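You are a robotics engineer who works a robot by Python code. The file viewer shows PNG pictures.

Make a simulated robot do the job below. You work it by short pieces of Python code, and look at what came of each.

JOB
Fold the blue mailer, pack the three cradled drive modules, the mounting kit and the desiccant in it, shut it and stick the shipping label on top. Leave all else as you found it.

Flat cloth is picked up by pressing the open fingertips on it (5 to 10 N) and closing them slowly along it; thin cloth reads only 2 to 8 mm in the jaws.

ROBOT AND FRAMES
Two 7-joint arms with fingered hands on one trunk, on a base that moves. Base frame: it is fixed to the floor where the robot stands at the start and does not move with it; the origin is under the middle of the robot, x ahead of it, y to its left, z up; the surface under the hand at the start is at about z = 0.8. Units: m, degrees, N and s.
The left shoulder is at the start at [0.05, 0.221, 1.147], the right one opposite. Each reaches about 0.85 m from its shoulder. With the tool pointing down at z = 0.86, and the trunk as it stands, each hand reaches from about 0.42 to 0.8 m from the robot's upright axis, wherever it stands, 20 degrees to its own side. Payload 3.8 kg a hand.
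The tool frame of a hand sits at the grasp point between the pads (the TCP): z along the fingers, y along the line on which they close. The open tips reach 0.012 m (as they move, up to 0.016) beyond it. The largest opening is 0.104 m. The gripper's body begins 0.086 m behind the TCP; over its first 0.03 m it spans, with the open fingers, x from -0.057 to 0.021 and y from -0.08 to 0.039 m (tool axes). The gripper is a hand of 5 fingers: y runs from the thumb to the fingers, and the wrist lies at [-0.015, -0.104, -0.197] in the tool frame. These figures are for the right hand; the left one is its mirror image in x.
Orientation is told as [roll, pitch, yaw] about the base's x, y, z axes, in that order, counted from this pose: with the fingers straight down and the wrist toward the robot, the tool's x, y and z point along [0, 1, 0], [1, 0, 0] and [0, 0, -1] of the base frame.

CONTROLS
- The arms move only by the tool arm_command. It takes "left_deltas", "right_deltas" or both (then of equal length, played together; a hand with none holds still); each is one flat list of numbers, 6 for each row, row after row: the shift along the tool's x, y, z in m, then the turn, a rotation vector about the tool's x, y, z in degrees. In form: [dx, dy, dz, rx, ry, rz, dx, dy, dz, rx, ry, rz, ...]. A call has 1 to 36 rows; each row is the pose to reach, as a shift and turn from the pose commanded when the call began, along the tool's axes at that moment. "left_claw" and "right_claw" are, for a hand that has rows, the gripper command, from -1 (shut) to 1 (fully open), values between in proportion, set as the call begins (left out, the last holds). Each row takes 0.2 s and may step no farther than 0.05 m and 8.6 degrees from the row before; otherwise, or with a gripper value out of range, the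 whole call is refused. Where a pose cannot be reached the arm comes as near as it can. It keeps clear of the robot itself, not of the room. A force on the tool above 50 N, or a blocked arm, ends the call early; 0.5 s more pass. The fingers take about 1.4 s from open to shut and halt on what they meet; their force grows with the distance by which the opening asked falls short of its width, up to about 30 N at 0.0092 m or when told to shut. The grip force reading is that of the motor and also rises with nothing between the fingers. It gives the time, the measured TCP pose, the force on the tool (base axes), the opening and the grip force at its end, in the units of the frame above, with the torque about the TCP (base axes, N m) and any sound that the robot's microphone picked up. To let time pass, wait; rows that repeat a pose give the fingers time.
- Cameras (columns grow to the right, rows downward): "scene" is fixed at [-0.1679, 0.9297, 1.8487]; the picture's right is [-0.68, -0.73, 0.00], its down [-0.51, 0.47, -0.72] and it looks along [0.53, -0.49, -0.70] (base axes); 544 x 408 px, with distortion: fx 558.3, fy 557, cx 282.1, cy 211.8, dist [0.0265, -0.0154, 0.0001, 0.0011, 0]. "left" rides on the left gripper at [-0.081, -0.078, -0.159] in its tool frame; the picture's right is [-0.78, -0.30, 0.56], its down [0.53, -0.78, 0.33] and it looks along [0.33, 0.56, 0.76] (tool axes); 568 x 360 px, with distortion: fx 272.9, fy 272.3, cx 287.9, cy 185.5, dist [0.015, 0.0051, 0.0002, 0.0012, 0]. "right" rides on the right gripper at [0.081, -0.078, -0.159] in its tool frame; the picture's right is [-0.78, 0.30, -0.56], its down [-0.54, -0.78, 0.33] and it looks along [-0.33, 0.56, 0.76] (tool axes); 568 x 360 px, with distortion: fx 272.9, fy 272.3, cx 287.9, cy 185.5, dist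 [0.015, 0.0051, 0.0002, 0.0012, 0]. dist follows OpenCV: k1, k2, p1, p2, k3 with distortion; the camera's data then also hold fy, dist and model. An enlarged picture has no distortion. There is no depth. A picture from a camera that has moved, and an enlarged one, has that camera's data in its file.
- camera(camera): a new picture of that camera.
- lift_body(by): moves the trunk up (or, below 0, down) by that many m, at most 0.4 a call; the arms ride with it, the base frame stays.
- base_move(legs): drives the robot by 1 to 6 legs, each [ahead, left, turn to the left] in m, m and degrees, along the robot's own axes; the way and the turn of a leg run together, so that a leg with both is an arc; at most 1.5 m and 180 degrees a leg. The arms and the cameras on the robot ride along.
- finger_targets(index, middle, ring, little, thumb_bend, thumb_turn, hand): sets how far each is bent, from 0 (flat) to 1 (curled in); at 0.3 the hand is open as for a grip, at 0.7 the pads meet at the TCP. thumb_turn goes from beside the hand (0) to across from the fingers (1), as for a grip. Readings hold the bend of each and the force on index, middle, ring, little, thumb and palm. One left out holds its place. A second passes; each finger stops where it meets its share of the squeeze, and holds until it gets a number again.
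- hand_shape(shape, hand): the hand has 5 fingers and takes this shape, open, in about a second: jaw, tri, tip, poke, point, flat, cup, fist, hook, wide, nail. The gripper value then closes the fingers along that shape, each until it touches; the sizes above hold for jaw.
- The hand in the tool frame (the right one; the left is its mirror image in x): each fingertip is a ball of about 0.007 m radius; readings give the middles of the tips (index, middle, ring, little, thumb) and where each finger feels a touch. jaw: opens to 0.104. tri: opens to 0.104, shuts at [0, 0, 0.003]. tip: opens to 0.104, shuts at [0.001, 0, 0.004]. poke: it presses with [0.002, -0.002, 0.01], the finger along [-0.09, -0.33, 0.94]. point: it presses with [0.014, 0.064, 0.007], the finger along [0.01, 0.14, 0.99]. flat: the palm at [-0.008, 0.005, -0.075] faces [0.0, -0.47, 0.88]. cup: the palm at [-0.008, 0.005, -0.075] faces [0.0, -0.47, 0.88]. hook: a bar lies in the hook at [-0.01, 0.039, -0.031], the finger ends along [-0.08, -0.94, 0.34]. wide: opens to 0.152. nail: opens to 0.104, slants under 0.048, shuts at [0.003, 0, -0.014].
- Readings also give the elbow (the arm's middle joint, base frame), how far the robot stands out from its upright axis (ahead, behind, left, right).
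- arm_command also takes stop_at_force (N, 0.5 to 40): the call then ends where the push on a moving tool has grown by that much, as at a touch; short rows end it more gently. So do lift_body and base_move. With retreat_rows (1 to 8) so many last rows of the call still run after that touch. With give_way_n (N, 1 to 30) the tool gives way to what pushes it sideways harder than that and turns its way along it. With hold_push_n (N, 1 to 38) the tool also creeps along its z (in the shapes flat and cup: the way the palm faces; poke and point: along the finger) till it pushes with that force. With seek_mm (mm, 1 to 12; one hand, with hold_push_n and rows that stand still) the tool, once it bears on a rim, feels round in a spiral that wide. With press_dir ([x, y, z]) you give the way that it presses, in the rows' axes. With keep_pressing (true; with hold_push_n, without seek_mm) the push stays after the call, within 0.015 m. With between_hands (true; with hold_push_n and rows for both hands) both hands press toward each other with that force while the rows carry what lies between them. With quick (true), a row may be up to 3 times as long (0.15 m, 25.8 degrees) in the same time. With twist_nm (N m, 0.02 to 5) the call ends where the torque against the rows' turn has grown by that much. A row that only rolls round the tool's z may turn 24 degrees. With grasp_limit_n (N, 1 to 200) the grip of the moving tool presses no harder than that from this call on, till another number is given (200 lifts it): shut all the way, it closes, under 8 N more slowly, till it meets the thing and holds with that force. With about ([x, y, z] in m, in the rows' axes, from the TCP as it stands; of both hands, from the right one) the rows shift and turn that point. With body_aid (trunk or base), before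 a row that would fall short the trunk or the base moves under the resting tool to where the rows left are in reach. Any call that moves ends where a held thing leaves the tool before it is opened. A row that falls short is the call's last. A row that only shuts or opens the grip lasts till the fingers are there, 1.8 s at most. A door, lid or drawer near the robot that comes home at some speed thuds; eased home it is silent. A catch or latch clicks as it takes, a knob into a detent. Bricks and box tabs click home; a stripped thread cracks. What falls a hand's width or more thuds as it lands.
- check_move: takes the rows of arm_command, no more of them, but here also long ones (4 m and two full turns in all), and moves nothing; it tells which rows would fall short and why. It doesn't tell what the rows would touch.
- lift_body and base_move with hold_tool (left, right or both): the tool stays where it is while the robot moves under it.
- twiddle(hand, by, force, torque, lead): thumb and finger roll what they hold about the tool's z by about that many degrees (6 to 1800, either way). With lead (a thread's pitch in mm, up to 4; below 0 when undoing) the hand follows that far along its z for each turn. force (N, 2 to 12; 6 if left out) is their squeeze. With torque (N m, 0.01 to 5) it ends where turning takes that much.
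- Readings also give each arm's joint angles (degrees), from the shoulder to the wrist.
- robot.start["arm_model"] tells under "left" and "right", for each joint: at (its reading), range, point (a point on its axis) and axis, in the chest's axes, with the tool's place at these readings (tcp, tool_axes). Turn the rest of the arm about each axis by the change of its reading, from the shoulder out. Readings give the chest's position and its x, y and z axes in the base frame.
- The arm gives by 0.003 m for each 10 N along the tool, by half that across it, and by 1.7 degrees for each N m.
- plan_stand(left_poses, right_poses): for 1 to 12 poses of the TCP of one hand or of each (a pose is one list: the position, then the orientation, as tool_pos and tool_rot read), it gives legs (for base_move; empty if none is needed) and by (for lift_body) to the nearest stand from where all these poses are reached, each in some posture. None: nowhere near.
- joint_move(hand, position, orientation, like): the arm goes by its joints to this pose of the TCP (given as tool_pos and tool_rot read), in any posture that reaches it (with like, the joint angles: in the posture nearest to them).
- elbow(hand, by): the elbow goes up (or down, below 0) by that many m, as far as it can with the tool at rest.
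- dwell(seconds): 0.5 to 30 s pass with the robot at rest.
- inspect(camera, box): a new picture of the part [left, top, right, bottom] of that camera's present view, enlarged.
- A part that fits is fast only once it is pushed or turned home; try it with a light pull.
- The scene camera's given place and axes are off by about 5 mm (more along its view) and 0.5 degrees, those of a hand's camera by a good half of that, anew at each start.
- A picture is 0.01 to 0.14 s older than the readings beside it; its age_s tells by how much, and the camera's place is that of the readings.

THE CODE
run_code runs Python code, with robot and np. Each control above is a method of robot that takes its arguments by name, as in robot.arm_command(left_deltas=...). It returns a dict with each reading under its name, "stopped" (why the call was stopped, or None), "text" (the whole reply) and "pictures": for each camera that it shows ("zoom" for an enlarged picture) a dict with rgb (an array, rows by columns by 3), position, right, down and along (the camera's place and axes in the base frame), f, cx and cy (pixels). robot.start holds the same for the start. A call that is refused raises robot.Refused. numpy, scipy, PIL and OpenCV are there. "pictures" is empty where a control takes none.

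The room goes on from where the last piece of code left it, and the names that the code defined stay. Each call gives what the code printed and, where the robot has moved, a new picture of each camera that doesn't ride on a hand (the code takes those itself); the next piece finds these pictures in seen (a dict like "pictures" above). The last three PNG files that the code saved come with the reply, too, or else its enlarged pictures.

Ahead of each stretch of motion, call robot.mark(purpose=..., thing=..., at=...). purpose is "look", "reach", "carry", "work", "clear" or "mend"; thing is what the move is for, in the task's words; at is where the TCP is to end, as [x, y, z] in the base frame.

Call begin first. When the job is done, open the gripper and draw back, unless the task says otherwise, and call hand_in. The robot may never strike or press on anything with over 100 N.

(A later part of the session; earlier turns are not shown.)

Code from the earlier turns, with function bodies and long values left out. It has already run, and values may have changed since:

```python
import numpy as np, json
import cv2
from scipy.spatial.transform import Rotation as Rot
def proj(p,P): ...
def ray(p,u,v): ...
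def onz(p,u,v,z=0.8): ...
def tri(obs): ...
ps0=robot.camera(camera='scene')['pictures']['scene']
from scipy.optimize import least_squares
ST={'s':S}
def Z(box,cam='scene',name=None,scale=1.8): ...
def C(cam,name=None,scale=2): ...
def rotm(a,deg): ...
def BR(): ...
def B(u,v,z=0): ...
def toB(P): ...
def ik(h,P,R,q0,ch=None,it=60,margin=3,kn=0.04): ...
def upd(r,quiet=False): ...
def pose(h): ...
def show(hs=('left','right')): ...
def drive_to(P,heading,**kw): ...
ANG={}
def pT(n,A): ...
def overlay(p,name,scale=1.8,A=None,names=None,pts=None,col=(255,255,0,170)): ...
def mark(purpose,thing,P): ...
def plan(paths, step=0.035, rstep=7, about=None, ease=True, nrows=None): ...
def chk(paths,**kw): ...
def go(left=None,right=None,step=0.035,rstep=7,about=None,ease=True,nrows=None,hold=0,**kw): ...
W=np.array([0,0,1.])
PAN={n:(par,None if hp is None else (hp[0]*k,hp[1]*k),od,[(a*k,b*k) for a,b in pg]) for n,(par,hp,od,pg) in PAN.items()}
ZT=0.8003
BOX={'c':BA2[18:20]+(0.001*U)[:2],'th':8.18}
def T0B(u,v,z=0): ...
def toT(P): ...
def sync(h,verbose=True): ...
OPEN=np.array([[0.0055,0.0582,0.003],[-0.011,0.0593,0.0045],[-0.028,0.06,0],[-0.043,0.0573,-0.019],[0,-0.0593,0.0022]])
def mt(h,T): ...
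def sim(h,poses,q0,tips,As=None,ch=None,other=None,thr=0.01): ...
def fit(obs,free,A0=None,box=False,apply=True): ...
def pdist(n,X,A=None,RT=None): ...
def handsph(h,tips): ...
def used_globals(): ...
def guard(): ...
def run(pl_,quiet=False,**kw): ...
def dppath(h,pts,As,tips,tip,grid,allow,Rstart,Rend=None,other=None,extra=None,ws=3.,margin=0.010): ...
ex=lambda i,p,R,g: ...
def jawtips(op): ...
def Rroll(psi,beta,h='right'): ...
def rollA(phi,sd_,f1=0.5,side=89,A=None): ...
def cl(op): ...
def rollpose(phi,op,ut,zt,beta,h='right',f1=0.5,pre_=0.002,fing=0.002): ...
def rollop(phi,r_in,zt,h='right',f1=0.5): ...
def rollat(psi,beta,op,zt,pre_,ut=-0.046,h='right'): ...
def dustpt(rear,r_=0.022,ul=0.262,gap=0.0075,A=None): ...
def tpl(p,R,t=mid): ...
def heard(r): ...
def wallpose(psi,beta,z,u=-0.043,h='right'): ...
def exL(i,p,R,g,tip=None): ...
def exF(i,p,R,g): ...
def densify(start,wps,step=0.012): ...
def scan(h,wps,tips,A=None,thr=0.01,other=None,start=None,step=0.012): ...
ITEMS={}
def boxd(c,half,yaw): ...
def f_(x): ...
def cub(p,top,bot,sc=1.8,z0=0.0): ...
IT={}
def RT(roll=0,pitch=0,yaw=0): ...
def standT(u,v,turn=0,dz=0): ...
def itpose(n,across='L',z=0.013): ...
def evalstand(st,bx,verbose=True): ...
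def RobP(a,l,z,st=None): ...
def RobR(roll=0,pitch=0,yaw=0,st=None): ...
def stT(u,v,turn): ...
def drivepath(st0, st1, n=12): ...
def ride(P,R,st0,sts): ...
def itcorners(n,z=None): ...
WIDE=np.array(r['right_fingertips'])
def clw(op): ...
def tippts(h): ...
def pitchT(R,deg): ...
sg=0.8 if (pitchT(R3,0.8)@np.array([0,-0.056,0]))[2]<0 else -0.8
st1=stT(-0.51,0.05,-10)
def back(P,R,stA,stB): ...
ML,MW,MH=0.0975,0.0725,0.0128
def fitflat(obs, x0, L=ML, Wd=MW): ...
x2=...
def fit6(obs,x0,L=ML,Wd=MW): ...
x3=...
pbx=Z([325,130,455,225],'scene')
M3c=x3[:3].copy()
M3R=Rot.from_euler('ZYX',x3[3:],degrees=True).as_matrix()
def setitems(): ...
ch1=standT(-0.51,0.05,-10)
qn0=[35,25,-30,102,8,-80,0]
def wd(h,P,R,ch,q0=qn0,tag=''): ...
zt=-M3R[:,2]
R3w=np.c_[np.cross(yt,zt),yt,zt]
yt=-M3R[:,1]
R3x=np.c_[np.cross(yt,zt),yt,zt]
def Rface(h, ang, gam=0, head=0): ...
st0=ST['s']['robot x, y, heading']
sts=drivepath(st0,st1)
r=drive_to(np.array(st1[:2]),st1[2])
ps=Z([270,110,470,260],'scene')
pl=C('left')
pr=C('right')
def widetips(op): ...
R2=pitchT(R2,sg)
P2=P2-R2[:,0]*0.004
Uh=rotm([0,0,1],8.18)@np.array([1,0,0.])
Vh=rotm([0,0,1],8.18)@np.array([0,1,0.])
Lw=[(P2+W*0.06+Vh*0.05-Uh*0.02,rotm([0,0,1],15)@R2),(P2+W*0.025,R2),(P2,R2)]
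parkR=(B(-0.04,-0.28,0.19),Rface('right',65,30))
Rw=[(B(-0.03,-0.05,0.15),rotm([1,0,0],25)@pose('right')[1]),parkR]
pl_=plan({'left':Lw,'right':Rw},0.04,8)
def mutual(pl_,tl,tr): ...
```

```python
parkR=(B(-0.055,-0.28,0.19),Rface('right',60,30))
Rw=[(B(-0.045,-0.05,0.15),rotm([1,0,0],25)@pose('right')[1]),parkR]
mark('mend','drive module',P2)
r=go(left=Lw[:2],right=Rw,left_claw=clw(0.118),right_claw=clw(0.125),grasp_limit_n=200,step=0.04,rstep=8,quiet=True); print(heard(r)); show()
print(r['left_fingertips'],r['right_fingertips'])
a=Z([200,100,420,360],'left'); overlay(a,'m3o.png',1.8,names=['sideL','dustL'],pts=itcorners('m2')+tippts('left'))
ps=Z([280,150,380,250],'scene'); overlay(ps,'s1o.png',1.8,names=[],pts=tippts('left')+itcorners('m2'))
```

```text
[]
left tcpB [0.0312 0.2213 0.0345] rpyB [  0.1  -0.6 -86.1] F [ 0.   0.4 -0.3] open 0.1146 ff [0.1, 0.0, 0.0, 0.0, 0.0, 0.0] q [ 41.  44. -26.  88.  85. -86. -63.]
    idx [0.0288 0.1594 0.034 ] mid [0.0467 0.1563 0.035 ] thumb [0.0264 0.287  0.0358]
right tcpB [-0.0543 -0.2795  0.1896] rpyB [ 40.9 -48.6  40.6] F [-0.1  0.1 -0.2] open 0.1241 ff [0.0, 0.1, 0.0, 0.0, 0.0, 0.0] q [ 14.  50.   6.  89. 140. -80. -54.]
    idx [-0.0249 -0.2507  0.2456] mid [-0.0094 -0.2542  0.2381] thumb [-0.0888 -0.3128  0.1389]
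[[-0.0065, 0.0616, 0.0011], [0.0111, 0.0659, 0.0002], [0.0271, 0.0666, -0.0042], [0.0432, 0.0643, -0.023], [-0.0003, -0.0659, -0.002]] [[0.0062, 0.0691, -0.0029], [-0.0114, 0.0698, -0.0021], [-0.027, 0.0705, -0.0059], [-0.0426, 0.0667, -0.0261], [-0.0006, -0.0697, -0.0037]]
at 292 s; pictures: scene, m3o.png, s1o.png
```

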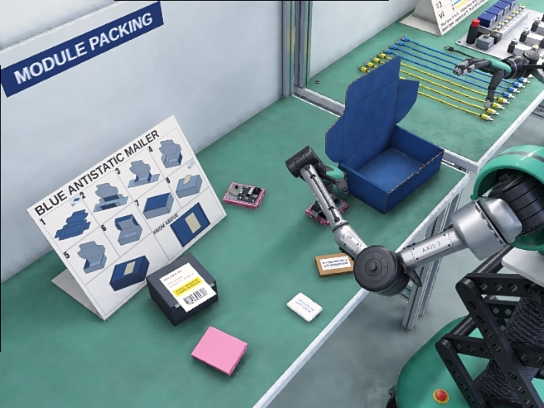

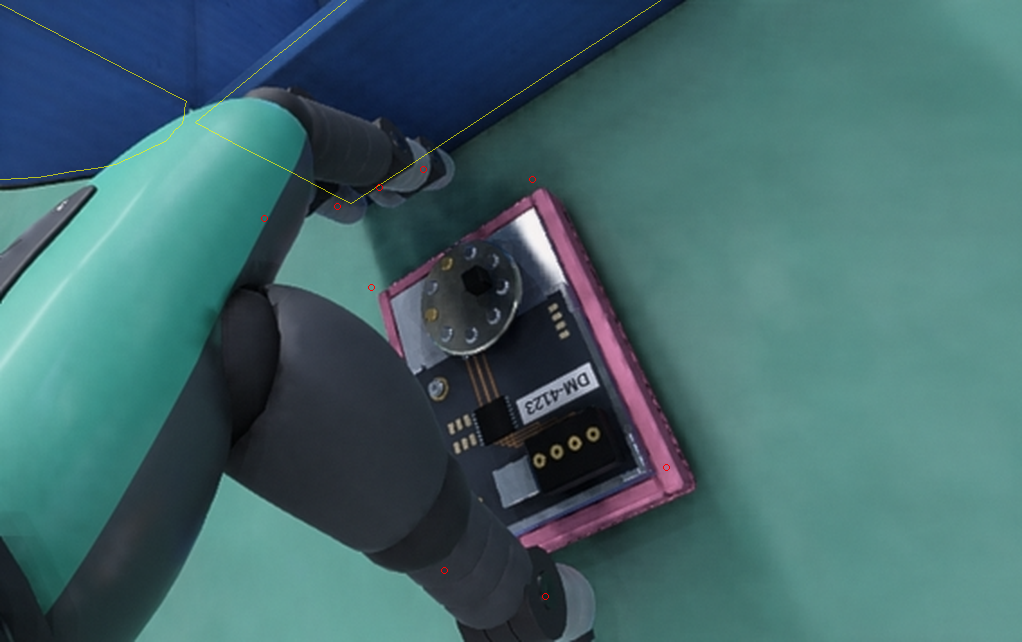

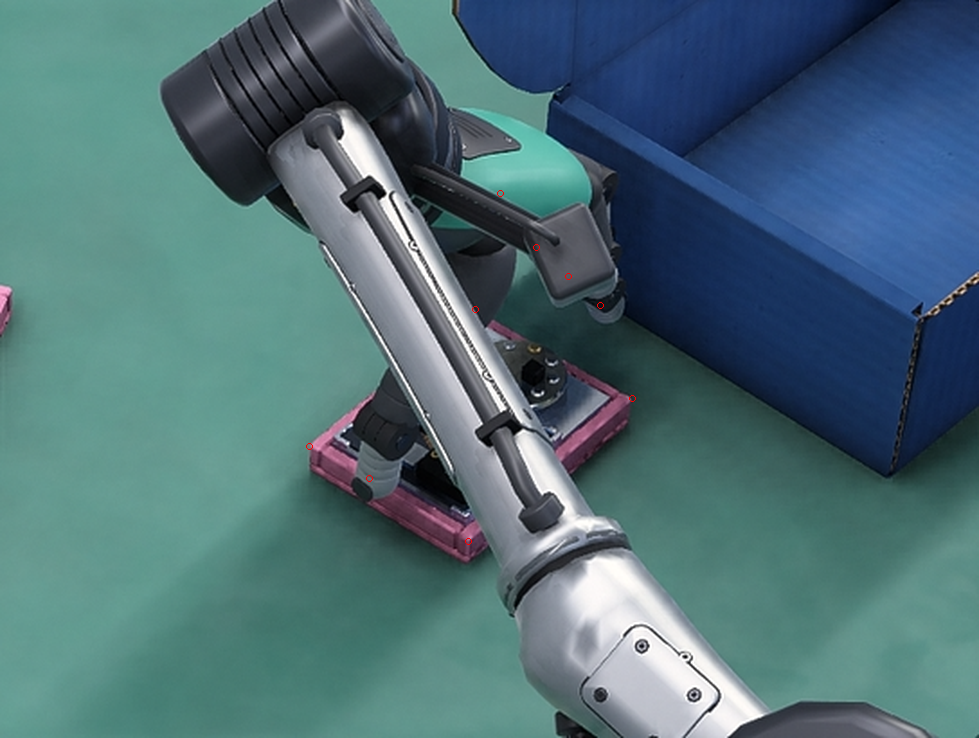

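```python
def grip_info(h):
    r=ST['s']; P,R=pose(h); print(h,'clock',r['clock'],'T',toT(P),'F',r[h+'_contact_force'],'op',r[h+'_opening'],'gf',r[h+'_grip_force'],'ff',r[h+'_finger forces'],'\n   tips',r[h+'_fingertips'],'\n   touch',r.get(h+'_touch'))
sync('left',False)
G=P2-W*0.0004
r=go(left=[(G,R2)],nrows=3,quiet=True); print(heard(r))
sync('left',False)
r=go(left=[(G,R2)],nrows=5,left_claw=clw(0.088),grasp_limit_n=6,quiet=True); print(heard(r)); grip_info('left')
t0=Z([230,150,400,350],'left','t0.png')
sync('left',False)
r=go(left=[(G+W*0.006,R2)],nrows=2,quiet=True); print(heard(r)); grip_info('left')
t1=Z([230,150,400,350],'left','t1.png')
r=upd(robot.dwell(seconds=3),True); print(heard(r)); grip_info('left')
t2=Z([230,150,400,350],'left','t2.png')
```

```text
[]
[]
left clock 295.1 T [0.0298 0.1929 0.0113] F [-0.6, 0.5, 3.2] op 0.0958 gf 6.0 ff [4.7, 1.1, 0.9, 0.0, 7.5, 0.0] 
   tips [[-0.0061, 0.0544, 0.0041], [0.0111, 0.0539, 0.0035], [0.0274, 0.053, -0.0001], [0.0432, 0.05, -0.0156], [0.0006, -0.057, 0.0026]] 
   touch [[-0.0061, 0.0486, -0.0011], [0.0113, 0.0485, 0.0042], [0.0275, 0.0479, 0.0001], None, [-0.0022, -0.0496, -0.0029]]
[]
left clock 295.8 T [0.0306 0.1924 0.0166] F [0.7, -0.6, -1.1] op 0.0959 gf 5.7 ff [4.5, 1.4, 1.0, 0.0, 6.9, 0.0] 
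   tips [[-0.0061, 0.0544, 0.0041], [0.0111, 0.0539, 0.0035], [0.0279, 0.0534, 0.0002], [0.0432, 0.05, -0.0156], [0.0006, -0.057, 0.0026]] 
   touch [[-0.0054, 0.048, 0.0001], [0.0113, 0.0488, 0.004], [0.027, 0.0481, -0.0005], None, [-0.001, -0.0494, -0.0032]]
[]
left clock 298.8 T [0.0307 0.1922 0.0168] F [-0.2, -0.8, 0.3] op 0.0982 gf 6.4 ff [5.8, 0.9, 0.1, 0.1, 6.6, 0.0] 
   tips [[-0.0066, 0.0534, 0.0038], [0.0111, 0.0539, 0.0035], [0.0268, 0.053, 0.0], [0.0432, 0.05, -0.0156], [-0.0004, -0.058, 0.002]] 
   touch [[-0.0062, 0.0486, 0.003], [0.0103, 0.0484, 0.0042], None, None, [0.0003, -0.0501, -0.0033]]
at 299 s; pictures: scene, t0.png, t1.png, t2.png
```

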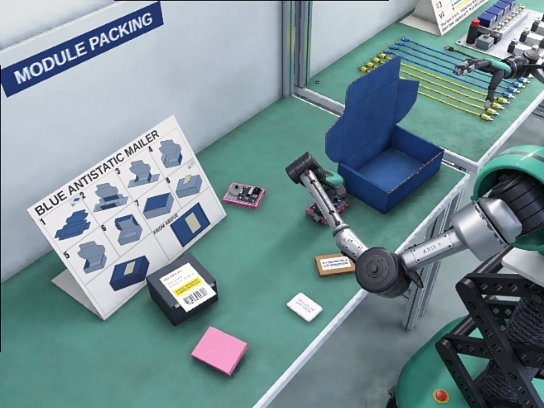

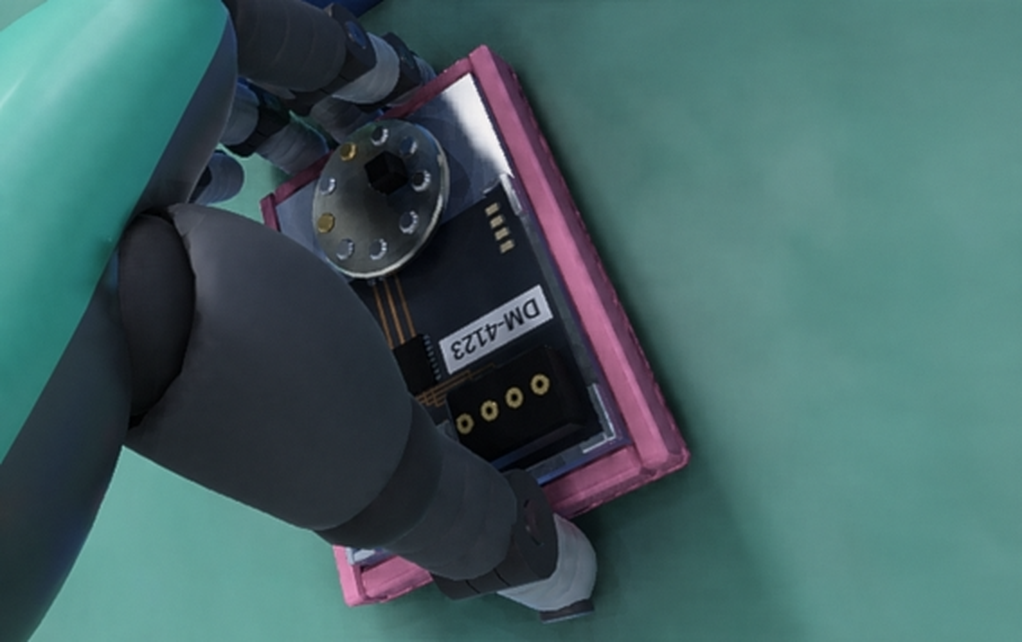

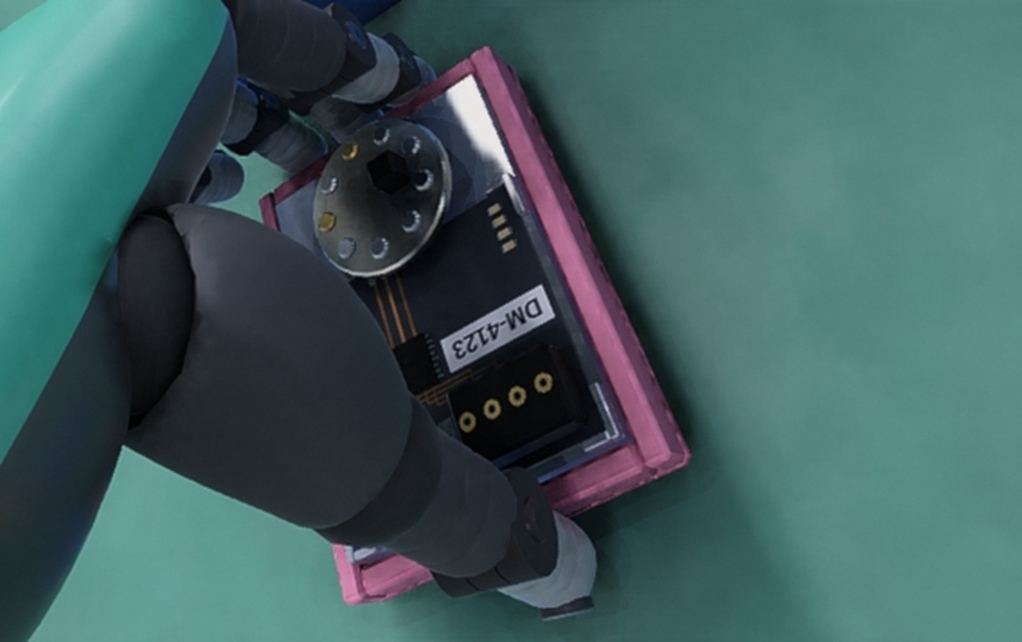

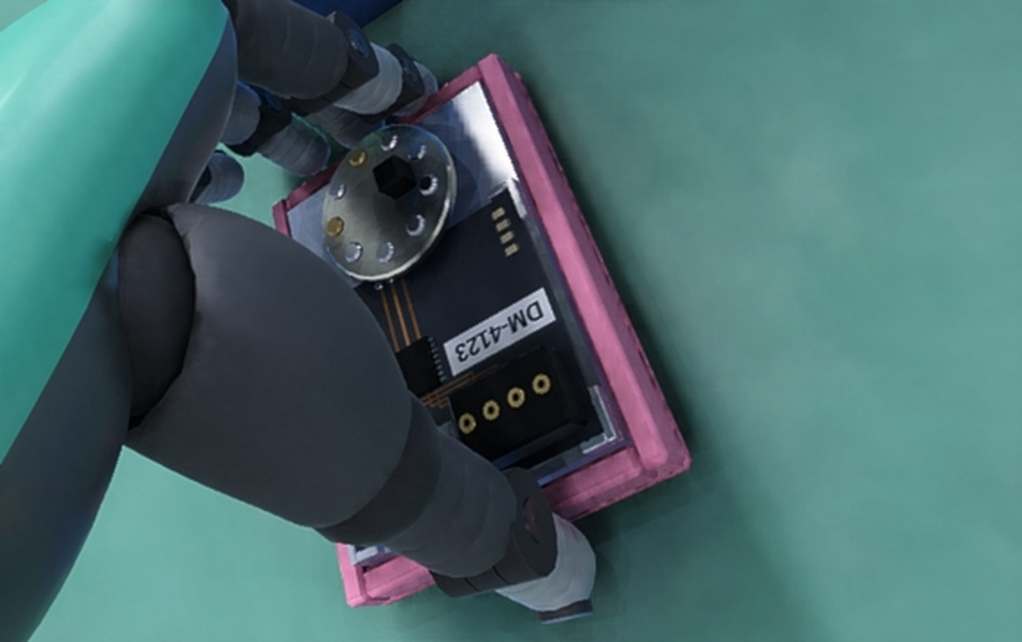

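```python
def rollT(R,deg,h): # + lowers the little-finger side
    s=1 if h=='left' else -1
    for d in (deg,-deg):
        Q=rotm(R[:,1],d)@R
        if (Q@np.array([s*0.03,0,0]))[2]<(R@np.array([s*0.03,0,0]))[2]: return Q
    return R
R2r=rollT(R2,4,'left')
sync('left',False)
Pn=pose('left')[0]; G=np.r_[Pn[:2],ZT+0.0112]+Vh*0.001
r=go(left=[(G+W*0.001,R2)],nrows=2,quiet=True); sync('left',False)
r=go(left=[(G,R2r)],nrows=3,left_claw=clw(0.108),grasp_limit_n=18,quiet=True); print(heard(r)); grip_info('left')
sync('left',False)
r=go(left=[(G,R2r)],nrows=4,left_claw=clw(0.086),quiet=True); print(heard(r)); grip_info('left')
t0=Z([230,150,400,350],'left','t0.png')
sync('left',False)
r=go(left=[(G+W*0.007,R2r)],nrows=2,quiet=True); print(heard(r)); grip_info('left')
t1=Z([230,150,400,350],'left','t1.png')
r=upd(robot.dwell(seconds=2),True); print(heard(r)); grip_info('left')
t2=Z([230,150,400,350],'left','t2.png')
```

```text
[]
left clock 301.4 T [0.0301 0.1916 0.0116] F [0.3, -0.1, -0.2] op 0.1042 gf 0.0 ff [0.0, 0.4, 0.0, 0.1, 0.0, 0.1] 
   tips [[-0.0055, 0.0567, 0.0029], [0.0106, 0.0588, 0.004], [0.0264, 0.0591, -0.0001], [0.0432, 0.0528, -0.0176], [-0.0004, -0.0623, 0.0001]] 
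   touch [None, [0.0155, 0.0605, 0.0113], None, None, None]
[]
left clock 302.6 T [0.0307 0.1918 0.012 ] F [1.0, -0.4, 3.0] op 0.0931 gf 17.8 ff [13.6, 3.3, 3.6, 0.0, 18.5, 0.0] 
   tips [[-0.0068, 0.0545, 0.0033], [0.0111, 0.0561, 0.004], [0.0281, 0.0554, 0.0005], [0.0429, 0.0506, -0.0149], [-0.0004, -0.0535, 0.0033]] 
   touch [[-0.0058, 0.0493, -0.001], [0.0131, 0.0526, 0.0082], [0.0276, 0.0502, -0.0005], None, [-0.0007, -0.0482, -0.0028]]
[]
left clock 303.3 T [0.03   0.1934 0.0185] F [0.1, -0.1, -1.4] op 0.093 gf 17.7 ff [13.3, 2.3, 3.2, 0.0, 18.8, 0.1] 
   tips [[-0.0068, 0.0545, 0.0033], [0.0111, 0.0544, 0.0038], [0.0281, 0.0554, 0.0005], [0.0429, 0.0506, -0.0149], [-0.0004, -0.0535, 0.0033]] 
   touch [[-0.0067, 0.0505, -0.0005], [0.0113, 0.0505, 0.0035], [0.0282, 0.0494, 0.0001], None, [-0.0013, -0.0473, -0.0017]]
[]
left clock 305.3 T [0.0303 0.1935 0.0185] F [1.3, -0.8, -1.1] op 0.0937 gf 18.4 ff [12.5, 2.0, 3.5, 0.0, 17.9, 0.0] 
   tips [[-0.0066, 0.0534, 0.0044], [0.0111, 0.0544, 0.0038], [0.0268, 0.0541, -0.0001], [0.0429, 0.0506, -0.0149], [-0.0002, -0.054, 0.0034]] 
   touch [[-0.0063, 0.0502, -0.0009], [0.0109, 0.0506, 0.0047], [0.0269, 0.0497, -0.0004], None, [0.0, -0.0479, -0.0009]]
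at 305 s; pictures: scene, t0.png, t1.png, t2.png
```

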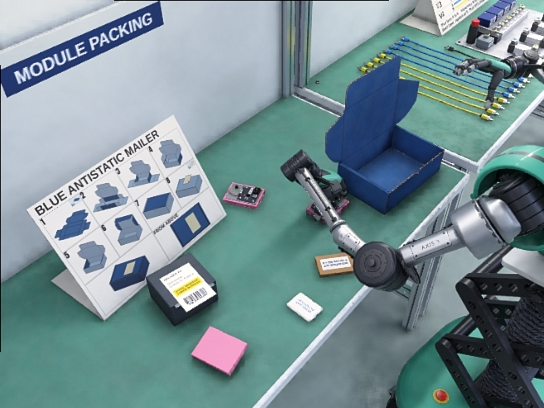

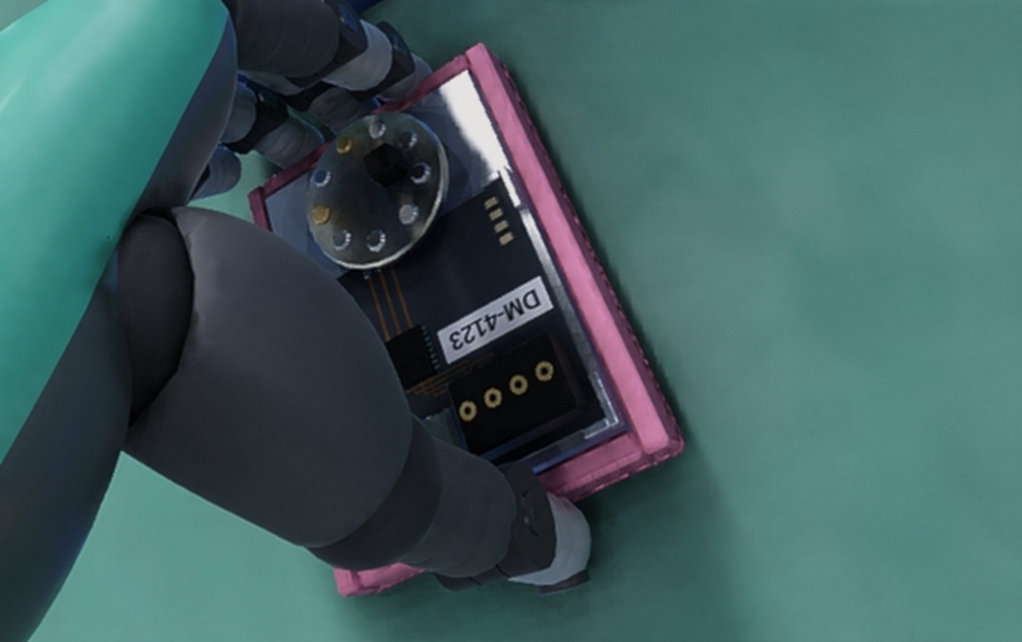

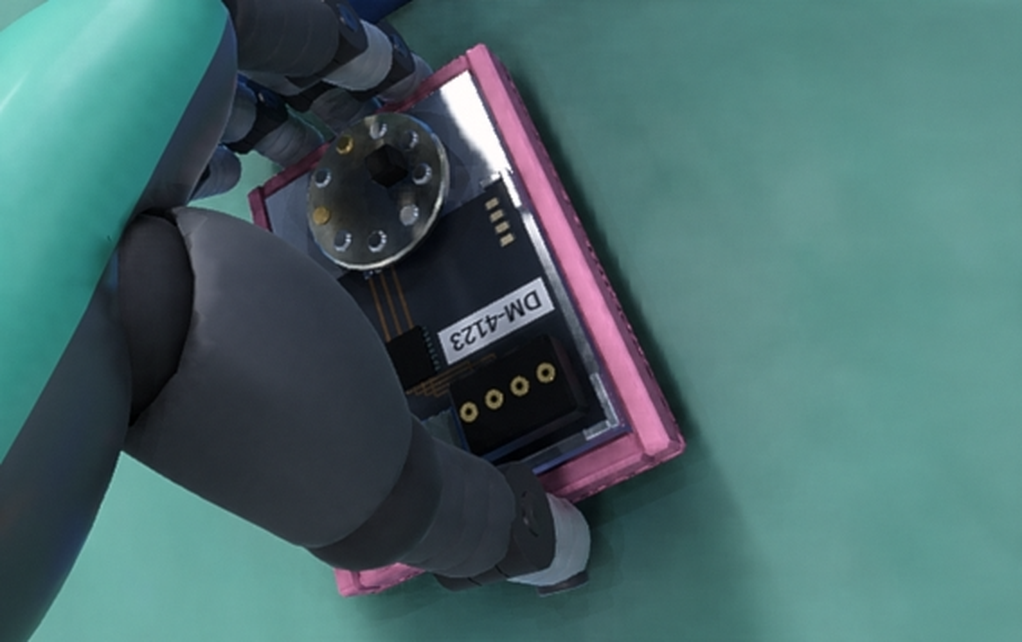

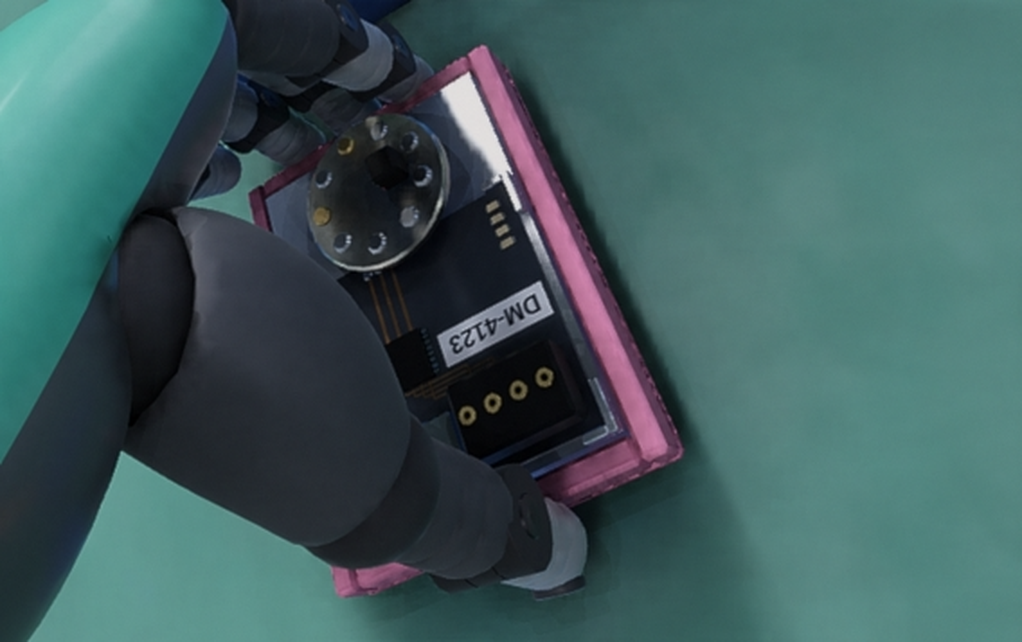

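```python
def totool(p,h,PR):
    P,R=PR; q=dict(p); q['position']=R.T@(p['position']-P)
    for k in ('right','down','along'): q[k]=R.T@p[k]
    return q
tq=totool(t2,'left',pose('left'))
feat=[(478,45,0.0128),(682,446,0.0128),(340,594,0.0128),(250,192,0.0128),(545,371,0.022),(468,411,0.022),(344,146,0.026),(321,214,0.026),(408,214,0.026),(495,320,0.015),(498,221,0.015)]
def zplane(p,u,v,zt): d=ray(p,u,v); return p['position']+d*(zt-p['position'][2])/d[2]
X0=np.array([zplane(tq,a/1.8,b/1.8,0.012-z) for a,b,z in feat]); print(np.round(X0[:4],4))
g=lambda p: cv2.cvtColor(p['rgb'],cv2.COLOR_RGB2GRAY)
p0=np.array([[a/1.8,b/1.8] for a,b,z in feat],np.float32).reshape(-1,1,2)
for t in (t1,t2):
    p1,stt,_=cv2.calcOpticalFlowPyrLK(g(t0),g(t),p0,None,winSize=(15,15),maxLevel=1); d=(p1-p0).reshape(-1,2)
    s=least_squares(lambda x:((proj(tq,X0@Rot.from_rotvec(np.radians(x[3:])).as_matrix().T+x[:3]/1000)-proj(tq,X0))-d).ravel(),np.zeros(6),loss='soft_l1',f_scale=0.3); print(np.round(s.x,2),np.round(np.abs(s.fun).mean(),2))
sync('left',False)
Pl,Rl=pose('left')
Rp=rotm([0,0,1],BOX['th']-IT['m2']['yaw'])@R2r
Lw=[(Pl+W*0.03+Vh*0.005-Uh*0.005,Rl),(B(-0.02,0.2,0.112),rotm([0,0,1],22)@Rl),(B(-0.015,0.06,0.118),rotm([0,0,1],-25)@Rp),(B(-0.004,-0.066,0.112),Rp),(B(-0.003,-0.072,0.035),Rp)]
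GT=mt('left',np.array(ST['s']['left_fingertips']))
def scanheld(h,wps,c=np.array([0,0,0.012]),half=(MW/2,ML/2),start=None,thr=0.03,A=None):
    A=ANG if A is None else A; RT_={n:pT(n,A) for n in PAN}; best={}
    X=np.array([c+[a*half[0],b*half[1],0] for a in np.linspace(-1,1,7) for b in np.linspace(-1,1,9)])
    for k,(P,R) in enumerate(densify(start or pose(h),wps,0.008)):
        Y=P+X@R.T; ds={n:pdist(n,Y,RT=RT_[n]).min() for n in PAN if n!='base'}
        for n,f_ in ITEMS.items(): ds[n]=f_(Y).min()
        for n,d in ds.items():
            if d<thr and (n not in best or d<best[n][0]): best[n]=(d,k)
    print('  held',{n:f'{v[0]*1000:.0f} @{v[1]}' for n,v in best.items()})
ITEMS.pop('m2',None)
scan('left',Lw,GT,thr=0.02,other=('right',*pose('right'),None)); scanheld('left',Lw)
sim('left',Lw,ST['s']['left_joint angles'],GT)
chk({'left':Lw},step=0.045,rstep=8.3);
```

```text
[[-0.0329  0.0453 -0.0008]
 [-0.0371 -0.0505 -0.0008]
 [ 0.0402 -0.0488 -0.0008]
 [ 0.0405  0.0487 -0.0008]]
[ 0.37  0.6   1.48 -1.41 -0.62  0.42] 0.86
[ 0.36 -0.26  0.68 -0.72 -0.1   0.68] 0.27
  scan left 35 {'TABLE': 'thumbtip 19 @0', 'dustL': 'palm 15 @3', 'sideL': 'middle 20 @3', 'lid': 'middle 15 @31', 'front': 'thumb 18 @33', 'rear': 'middle 13 @33'}
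  held {'sideL': '21 @10', 'efL': '27 @10', 'spL': '20 @19', 'inL': '21 @20', 'erL': '26 @19', 'front': '27 @21', 'efR': '14 @50', 'erR': '14 @50', 'sideR': '17 @50', 'spR': '15 @45', 'inR': '10 @50'}
    0 q[ 45  44 -28  85  89 -89 -61] e0.000/0 w[0.05 0.34 0.24] left 
    1 q[ 35  56 -21 112  86 -78 -27] e0.000/0 w[-0.04  0.31  0.31] left 
    2 q[ 47  37 -41 124  40 -86  37] e0.000/0 w[-0.1   0.13  0.31] left 
    3 q[  57   10  -58  106   16 -102   66] e0.000/0 w[-0.11 -0.04  0.31] left 
    4 q[ 53  12 -64 102  12 -92  70] e0.000/0 w[-0.11 -0.04  0.23] left 
CHECK 14 every row is in reach
left fingertips at the last pose, as now bent (base frame): [[0.553, -0.201, 0.832], [0.553, -0.184, 0.831], [0.553, -0.168, 0.834], [0.548, -0.151, 0.849], [0.445, -0.199, 0.831]]
at 305 s; pictures: scene
```

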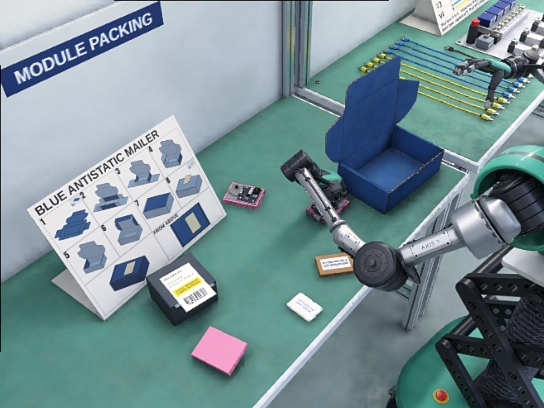

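```python
Lw[-1]=(B(-0.003,-0.075,0.024),Rp)
sync('left',False)
mark('carry','drive module',B(-0.003,-0.078,0.015))
r=go(left=Lw,step=0.04,rstep=8,quiet=True); print(heard(r)); grip_info('left'); show('left')
a=Z([200,60,480,360],'left','t1.png'); overlay(a,'t1o.png',1.8,names=['inR','base','front'])
ps=Z([335,125,455,215],'scene','s1.png')
pr=C('right','r0.png')
```

```text
[]
left clock 309.6 T [-0.0364 -0.0985  0.0235] F [0.6, 0.5, -1.9] op 0.0916 gf 17.5 ff [12.7, 1.6, 3.6, 0.0, 17.8, 0.1] 
   tips [[-0.0059, 0.0528, 0.004], [0.0113, 0.0541, 0.0043], [0.0261, 0.0535, -0.0008], [0.0429, 0.0506, -0.0149], [-0.0001, -0.0548, 0.0016]] 
   touch [[-0.006, 0.0491, 0.0014], [0.0113, 0.0485, 0.0032], [0.0268, 0.0493, 0.0008], None, [0.0006, -0.0488, -0.0009]]
left tcpB [-0.0018 -0.076   0.0235] rpyB [-4.  -1.1  0.5] F [ 0.6  0.5 -1.9] open 0.0916 ff [12.7, 1.6, 3.6, 0.0, 17.8, 0.1] q [ 51.  11. -64. 100.   9. -91.  70.]
    idx [ 0.0511 -0.0817  0.0209] mid [ 0.0523 -0.0646  0.0195] thumb [-0.0565 -0.0766  0.0209]
at 310 s; pictures: scene, t1o.png, s1.png, r0.png
```

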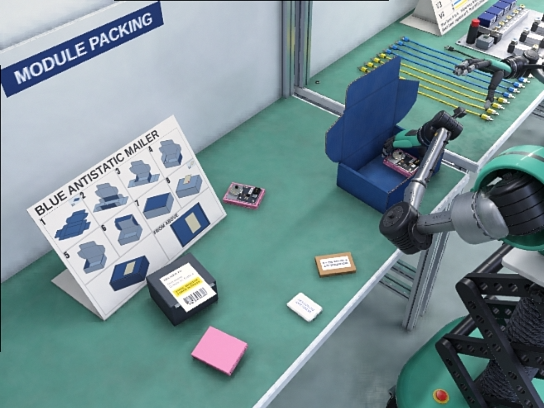

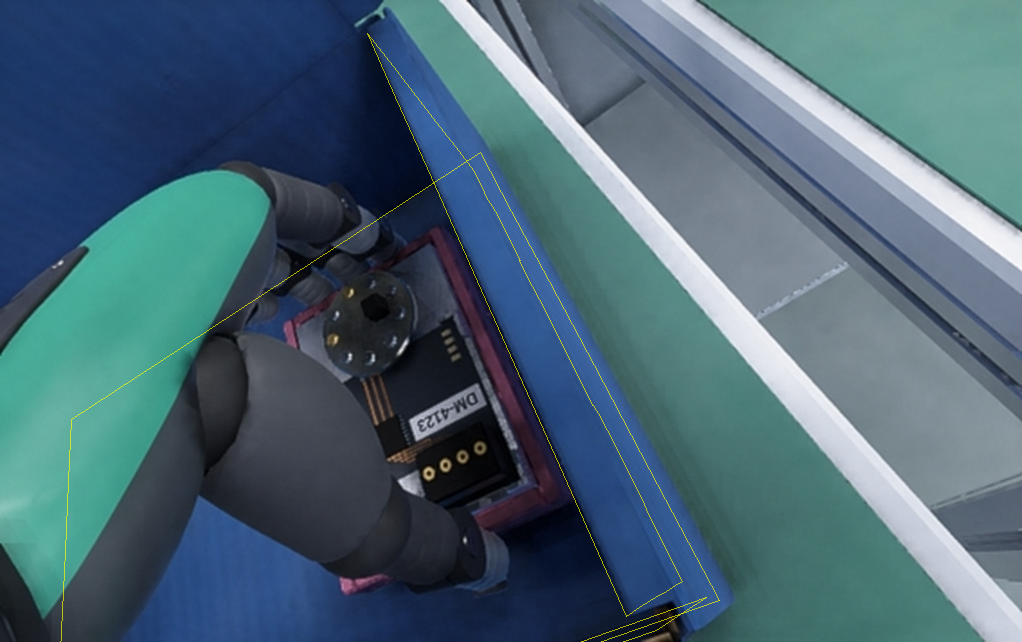

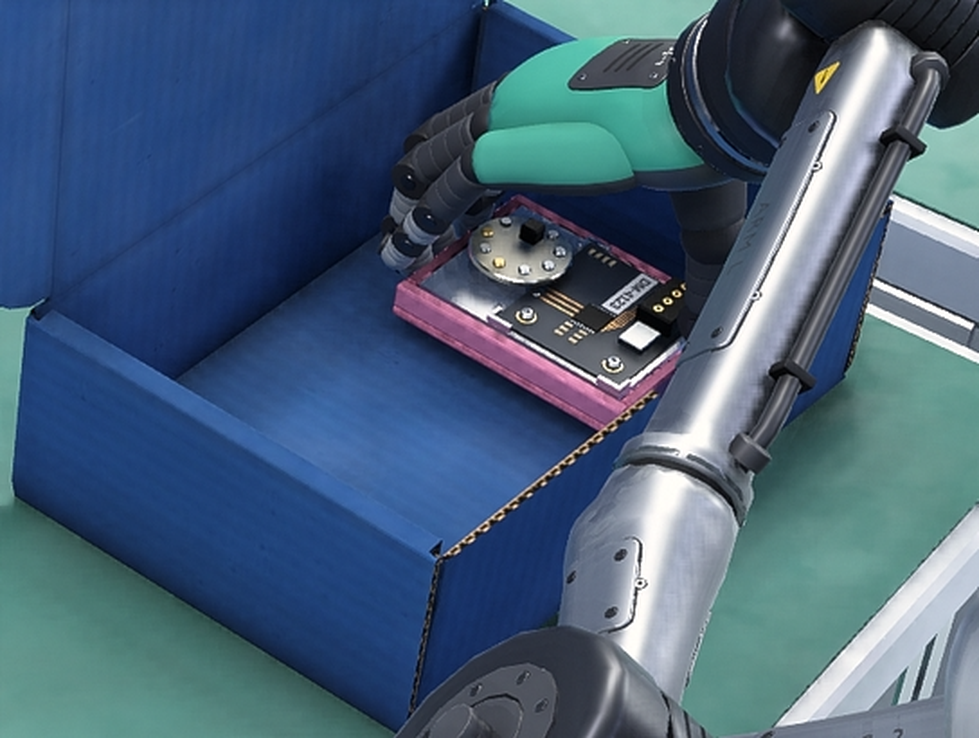

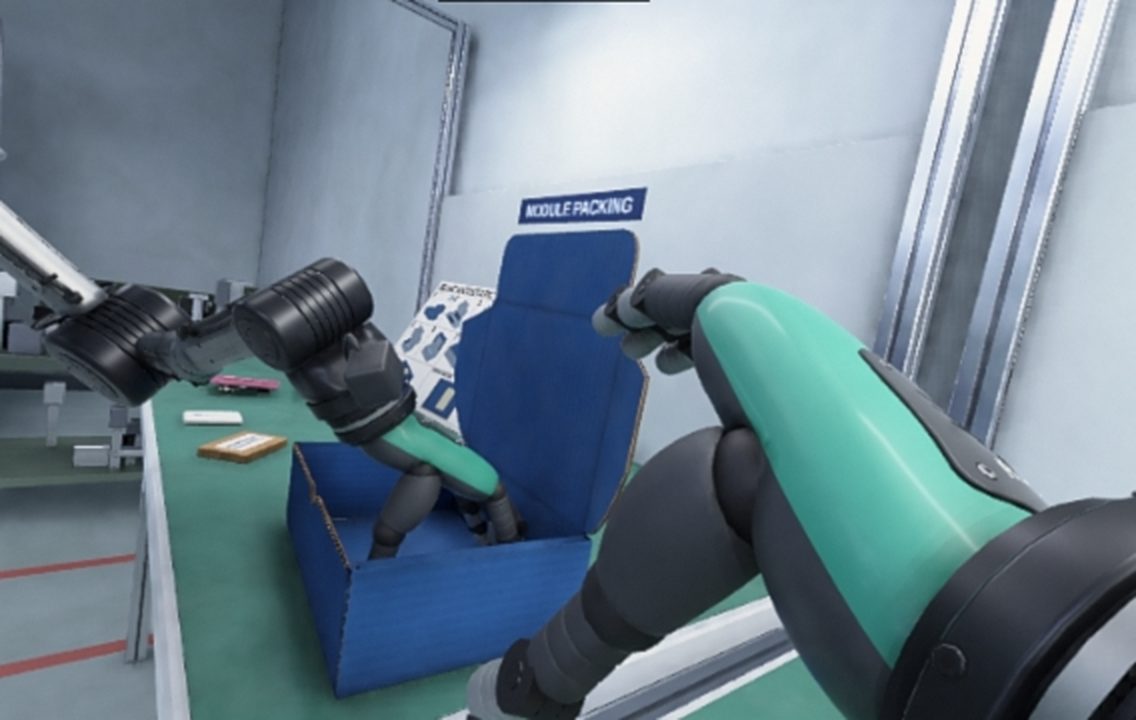

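```python
zb=0.010
g0=B(0,-0.07)
x=fitflat([(ps,1.8,[(1,1,zb+MH,398,286),(1,-1,zb+MH,519,194),(1,1,zb,393,314),(-1,1,zb+MH,622,404)])],[g0[0],g0[1],1]); print('scene B',toB(np.r_[x[:2],ZT]),x[2]-BOX['th'])
x=fitflat([(a,1.8,[(1,1,zb+MH,284,323),(1,-1,zb+MH,441,225),(-1,1,zb+MH,342,591),(-1,-1,zb+MH,564,500)])],[g0[0],g0[1],1]); print('left B',toB(np.r_[x[:2],ZT]),x[2]-BOX['th'])
for px in ((372,26),(628,620)): print(toB(onz(a,px[0]/1.8,px[1]/1.8,ZT+0.081)))
overlay(ps,'s1o.png',1.8,names=['front','rear','spL','spR','sideL','inR'])
```

```text
T [-0.0362 -0.0937] yawT -6.0 res [-0.3 -0.8 -0.4 -0.3 -0.2 -0.9  0.9  1.9]
scene B [-0.0021 -0.0713  0.    ] 0.5738609819850802
T [-0.0363 -0.0915] yawT -6.2 res [ 1.1  0.1  0.1  0.2  0.1  0.7 -1.1 -0.8]
left B [-0.0024 -0.0691  0.    ] 0.31227197665585327
[ 0.0797 -0.1244  0.081 ]
[-0.0811 -0.1221  0.081 ]
at 310 s; pictures: s1o.png
```

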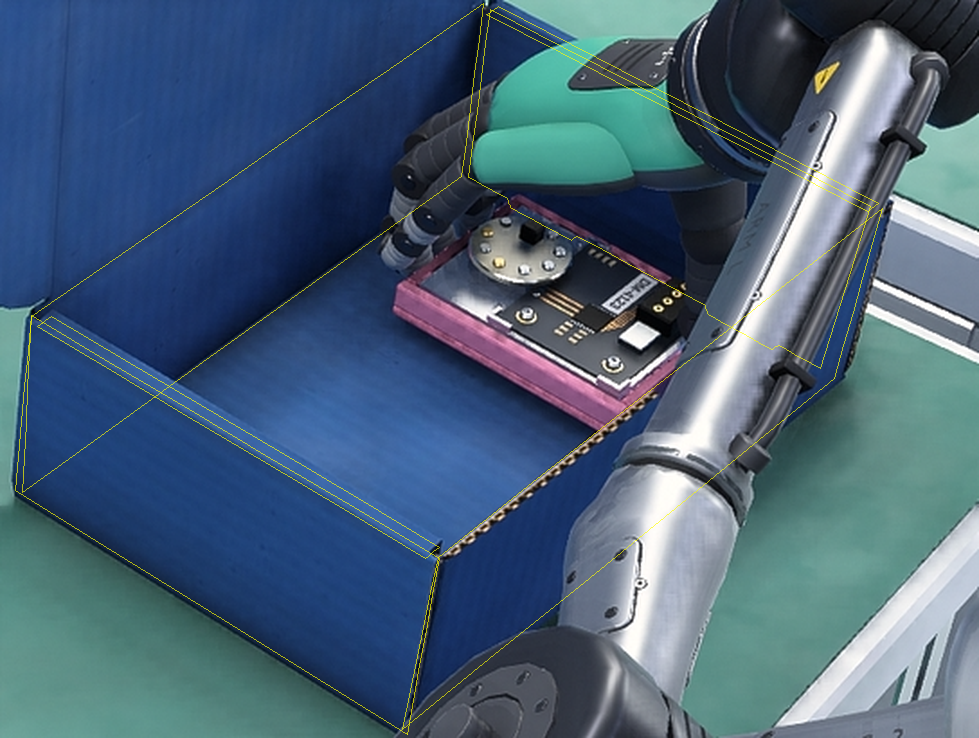

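```python
sync('left',False); Pl,Rl=pose('left'); Rq=rotm([0,0,1],-0.5)@Rl
Pq=Pl+BR()@np.array([0,-0.0037,0]); Pq[2]=ZT+0.0158
r=go(left=[(Pq+W*0.003,Rq),(Pq,Rq)],nrows=3,quiet=True); print(heard(r)); grip_info('left')
sync('left',False)
r=go(left=[(Pq,Rq)],nrows=2,left_claw=clw(0.11),quiet=True); print(heard(r)); grip_info('left')
cb=[onz(ps0:=C('scene'),454/2,431/2,ZT),onz(ps0,208/2,640/2,ZT)]
ct,res_=tri([(ps0,346/2,231/2),(pl,87/2,16/2)]); print([toT(c) for c in cb],toT(ct),res_, toT(onz(pl,430/2,235/2,ZT)))
def cardd(X):
    o=cb[0]; e1=cb[1]-o; e2=ct-o; L1,L2=np.linalg.norm(e1),np.linalg.norm(e2); e1=e1/L1; e2=e2/L2
    a=np.clip((X-o)@e1,0,L1); b=np.clip((X-o)@e2,0,L2); return np.linalg.norm(X-o-a[:,None]*e1-b[:,None]*e2,axis=1)
ITEMS['card']=cardd
P1,R1=itpose('m1',z=0.0112); R1=rollT(pitchT(R1,sg),4,'left'); P1=P1-R1[:,0]*0.003
Pl,Rl=pose('left')
Lw=[(Pl+W*0.1,Rl),(B(-0.015,0.12,0.12),Rl),(T0B(0.04,0.295,0.11),rotm([0,0,1],-18)@R1),(T0B(0.17,0.295,0.075),rotm([0,0,1],-5)@R1),(P1+W*0.025,R1)]
scan('left',Lw,widetips(0.114),thr=0.03); sim('left',Lw,ST['s']['left_joint angles'],widetips(0.114),thr=0.04)
sync('left',False); chk({'left':Lw+[(P1,R1)]},step=0.045,rstep=8.3);
```

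```text
[]
left clock 310.5 T [-0.0373 -0.1024  0.017 ] F [-1.4, 0.2, -1.8] op 0.0915 gf 17.1 ff [12.7, 1.3, 3.5, 0.0, 17.6, 0.0] 
   tips [[-0.0059, 0.0528, 0.004], [0.0113, 0.0541, 0.0043], [0.0261, 0.0535, -0.0008], [0.0429, 0.0506, -0.0149], [-0.0005, -0.0545, 0.0015]] 
   touch [[-0.0057, 0.0496, 0.0008], [0.0109, 0.0495, 0.004], [0.0265, 0.0473, 0.0007], None, [-0.0009, -0.0498, -0.0009]]
[]
left clock 312.9 T [-0.0358 -0.102   0.0162] F [0.5, 0.3, 0.1] op 0.1086 gf 0.0 ff [0.0, 0.0, 0.0, 0.0, 0.0, 0.0] 
   tips [[-0.005, 0.057, 0.003], [0.0115, 0.0618, 0.0025], [0.0283, 0.0628, -0.0003], [0.0434, 0.0609, -0.0222], [0.0, -0.0625, 0.0004]] 
   touch None
[array([0.2324, 0.3744, 0.    ]), array([0.2237, 0.7911, 0.    ])] [0.3791 0.3822 0.2626] [array([ 0.1, -0.4]), array([0.6, 1.2])] [0.422  0.3821 0.    ]
  scan left 54 {'base': 'middletip 18 @0', 'front': 'thumbtip 10 @0', 'rear': 'middle 5 @0', 'lid': 'middle 6 @2', 'erR': 'index 28 @0', 'spR': 'index 25 @0', 'inR': 'index 24 @0', 'TABLE': 'middletip 21 @0', 'dustL': 'middle 12 @25', 'm1': 'middletip 9 @51', 'card': 'littledist 16 @51'}
    0 q[  59    8  -59  104   16 -102   67] e0.000/0 w[-0.11 -0.05  0.31] left front:thumbtip 34; rear:middletip 35; lid:middle 7; dustR:indextip 32
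    1 q[ 46  44 -42 130  32 -95  60] e0.000/0 w[-0.12  0.15  0.31] left front:thumbtip 34; lid:middle 25; efL:thumbtip 36; erL:middletip 37; sideL:middletip 32; spL:middletip 31; inL:thumbtip 32; dustL:middle 21
    2 q[ 29  75 -23 120  51 -69  54] e0.000/0 w[-0.08  0.33  0.3 ] left 
    3 q[ 51  48 -34  87  33 -75  49] e0.000/0 w[0.05 0.32 0.27] left dustL:cam 39
    4 q[ 62  33 -39  59  27 -66  46] e0.000/0 w[0.13 0.32 0.23] left TABLE:middletip 28
CHECK 18 every row is in reach
left fingertips at the last pose, as now bent (base frame): [[0.775, 0.246, 0.809], [0.771, 0.262, 0.808], [0.764, 0.278, 0.811], [0.753, 0.291, 0.831], [0.669, 0.192, 0.81]]
at 313 s; pictures: scene
```

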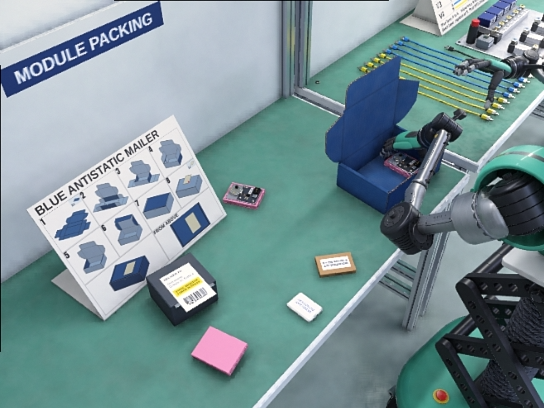

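```python
Ub=BR()@np.array([1,0,0.]); Vb=BR()@np.array([0,1,0.])
Lw=[(Pl+W*0.03-Ub*0.002,Rl),(Pl+W*0.085-Ub*0.010,Rl),(B(-0.022,-0.04,0.12),Rl),(B(-0.025,0.13,0.12),Rl),(T0B(0.03,0.295,0.11),rotm([0,0,1],-18)@R1),(T0B(0.17,0.295,0.075),rotm([0,0,1],-5)@R1),(P1+W*0.025,R1)]
scan('left',Lw,widetips(0.11),thr=0.02)
mark('reach','drive module',P1)
pl_=plan({'left':Lw},0.04,8); n1=4
r=run({'left':pl_['left'][:n1]},quiet=True) if False else None
r=run(pl_,quiet=True); print(heard(r)); grip_info('left'); show('left')
a=Z([200,100,420,360],'left'); overlay(a,'m3o.png',1.8,names=[],pts=itcorners('m1')+tippts('left'))
ps=Z([200,150,300,225],'scene'); overlay(ps,'s1o.png',1.8,names=[],pts=tippts('left')+itcorners('m1'))
pbx=Z([335,125,455,215],'scene','s1.png')
```

```text
scan left 52 {'base': 'middletip 16 @0', 'front': 'thumbtip 6 @4', 'rear': 'middle 7 @0', 'lid': 'middle 11 @2', 'TABLE': 'middletip 19 @0', 'm1': 'middletip 7 @50', 'card': 'little 16 @50'}
[]
left clock 317.3 T [0.2443 0.2899 0.033 ] F [-0.1, -0.3, 0.5] op 0.1086 gf 0.0 ff [0.1, 0.1, 0.1, 0.1, 0.1, 0.1] 
   tips [[-0.0049, 0.0583, 0.0027], [0.0115, 0.0618, 0.0025], [0.0283, 0.0628, -0.0003], [0.0434, 0.0609, -0.0222], [0.0, -0.0625, 0.0004]] 
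   touch None
left tcpB [0.2328 0.3419 0.033 ] rpyB [-4.  -0.6 28. ] F [-0.1 -0.3  0.5] open 0.1086 ff [0.1, 0.1, 0.1, 0.1, 0.1, 0.1] q [ 61.  32. -37.  59.  25. -66.  45.]
    idx [0.2867 0.3648 0.0313] mid [0.2821 0.3809 0.0304] thumb [0.1776 0.3126 0.0319]
at 317 s; pictures: scene, m3o.png, s1o.png, s1.png
```

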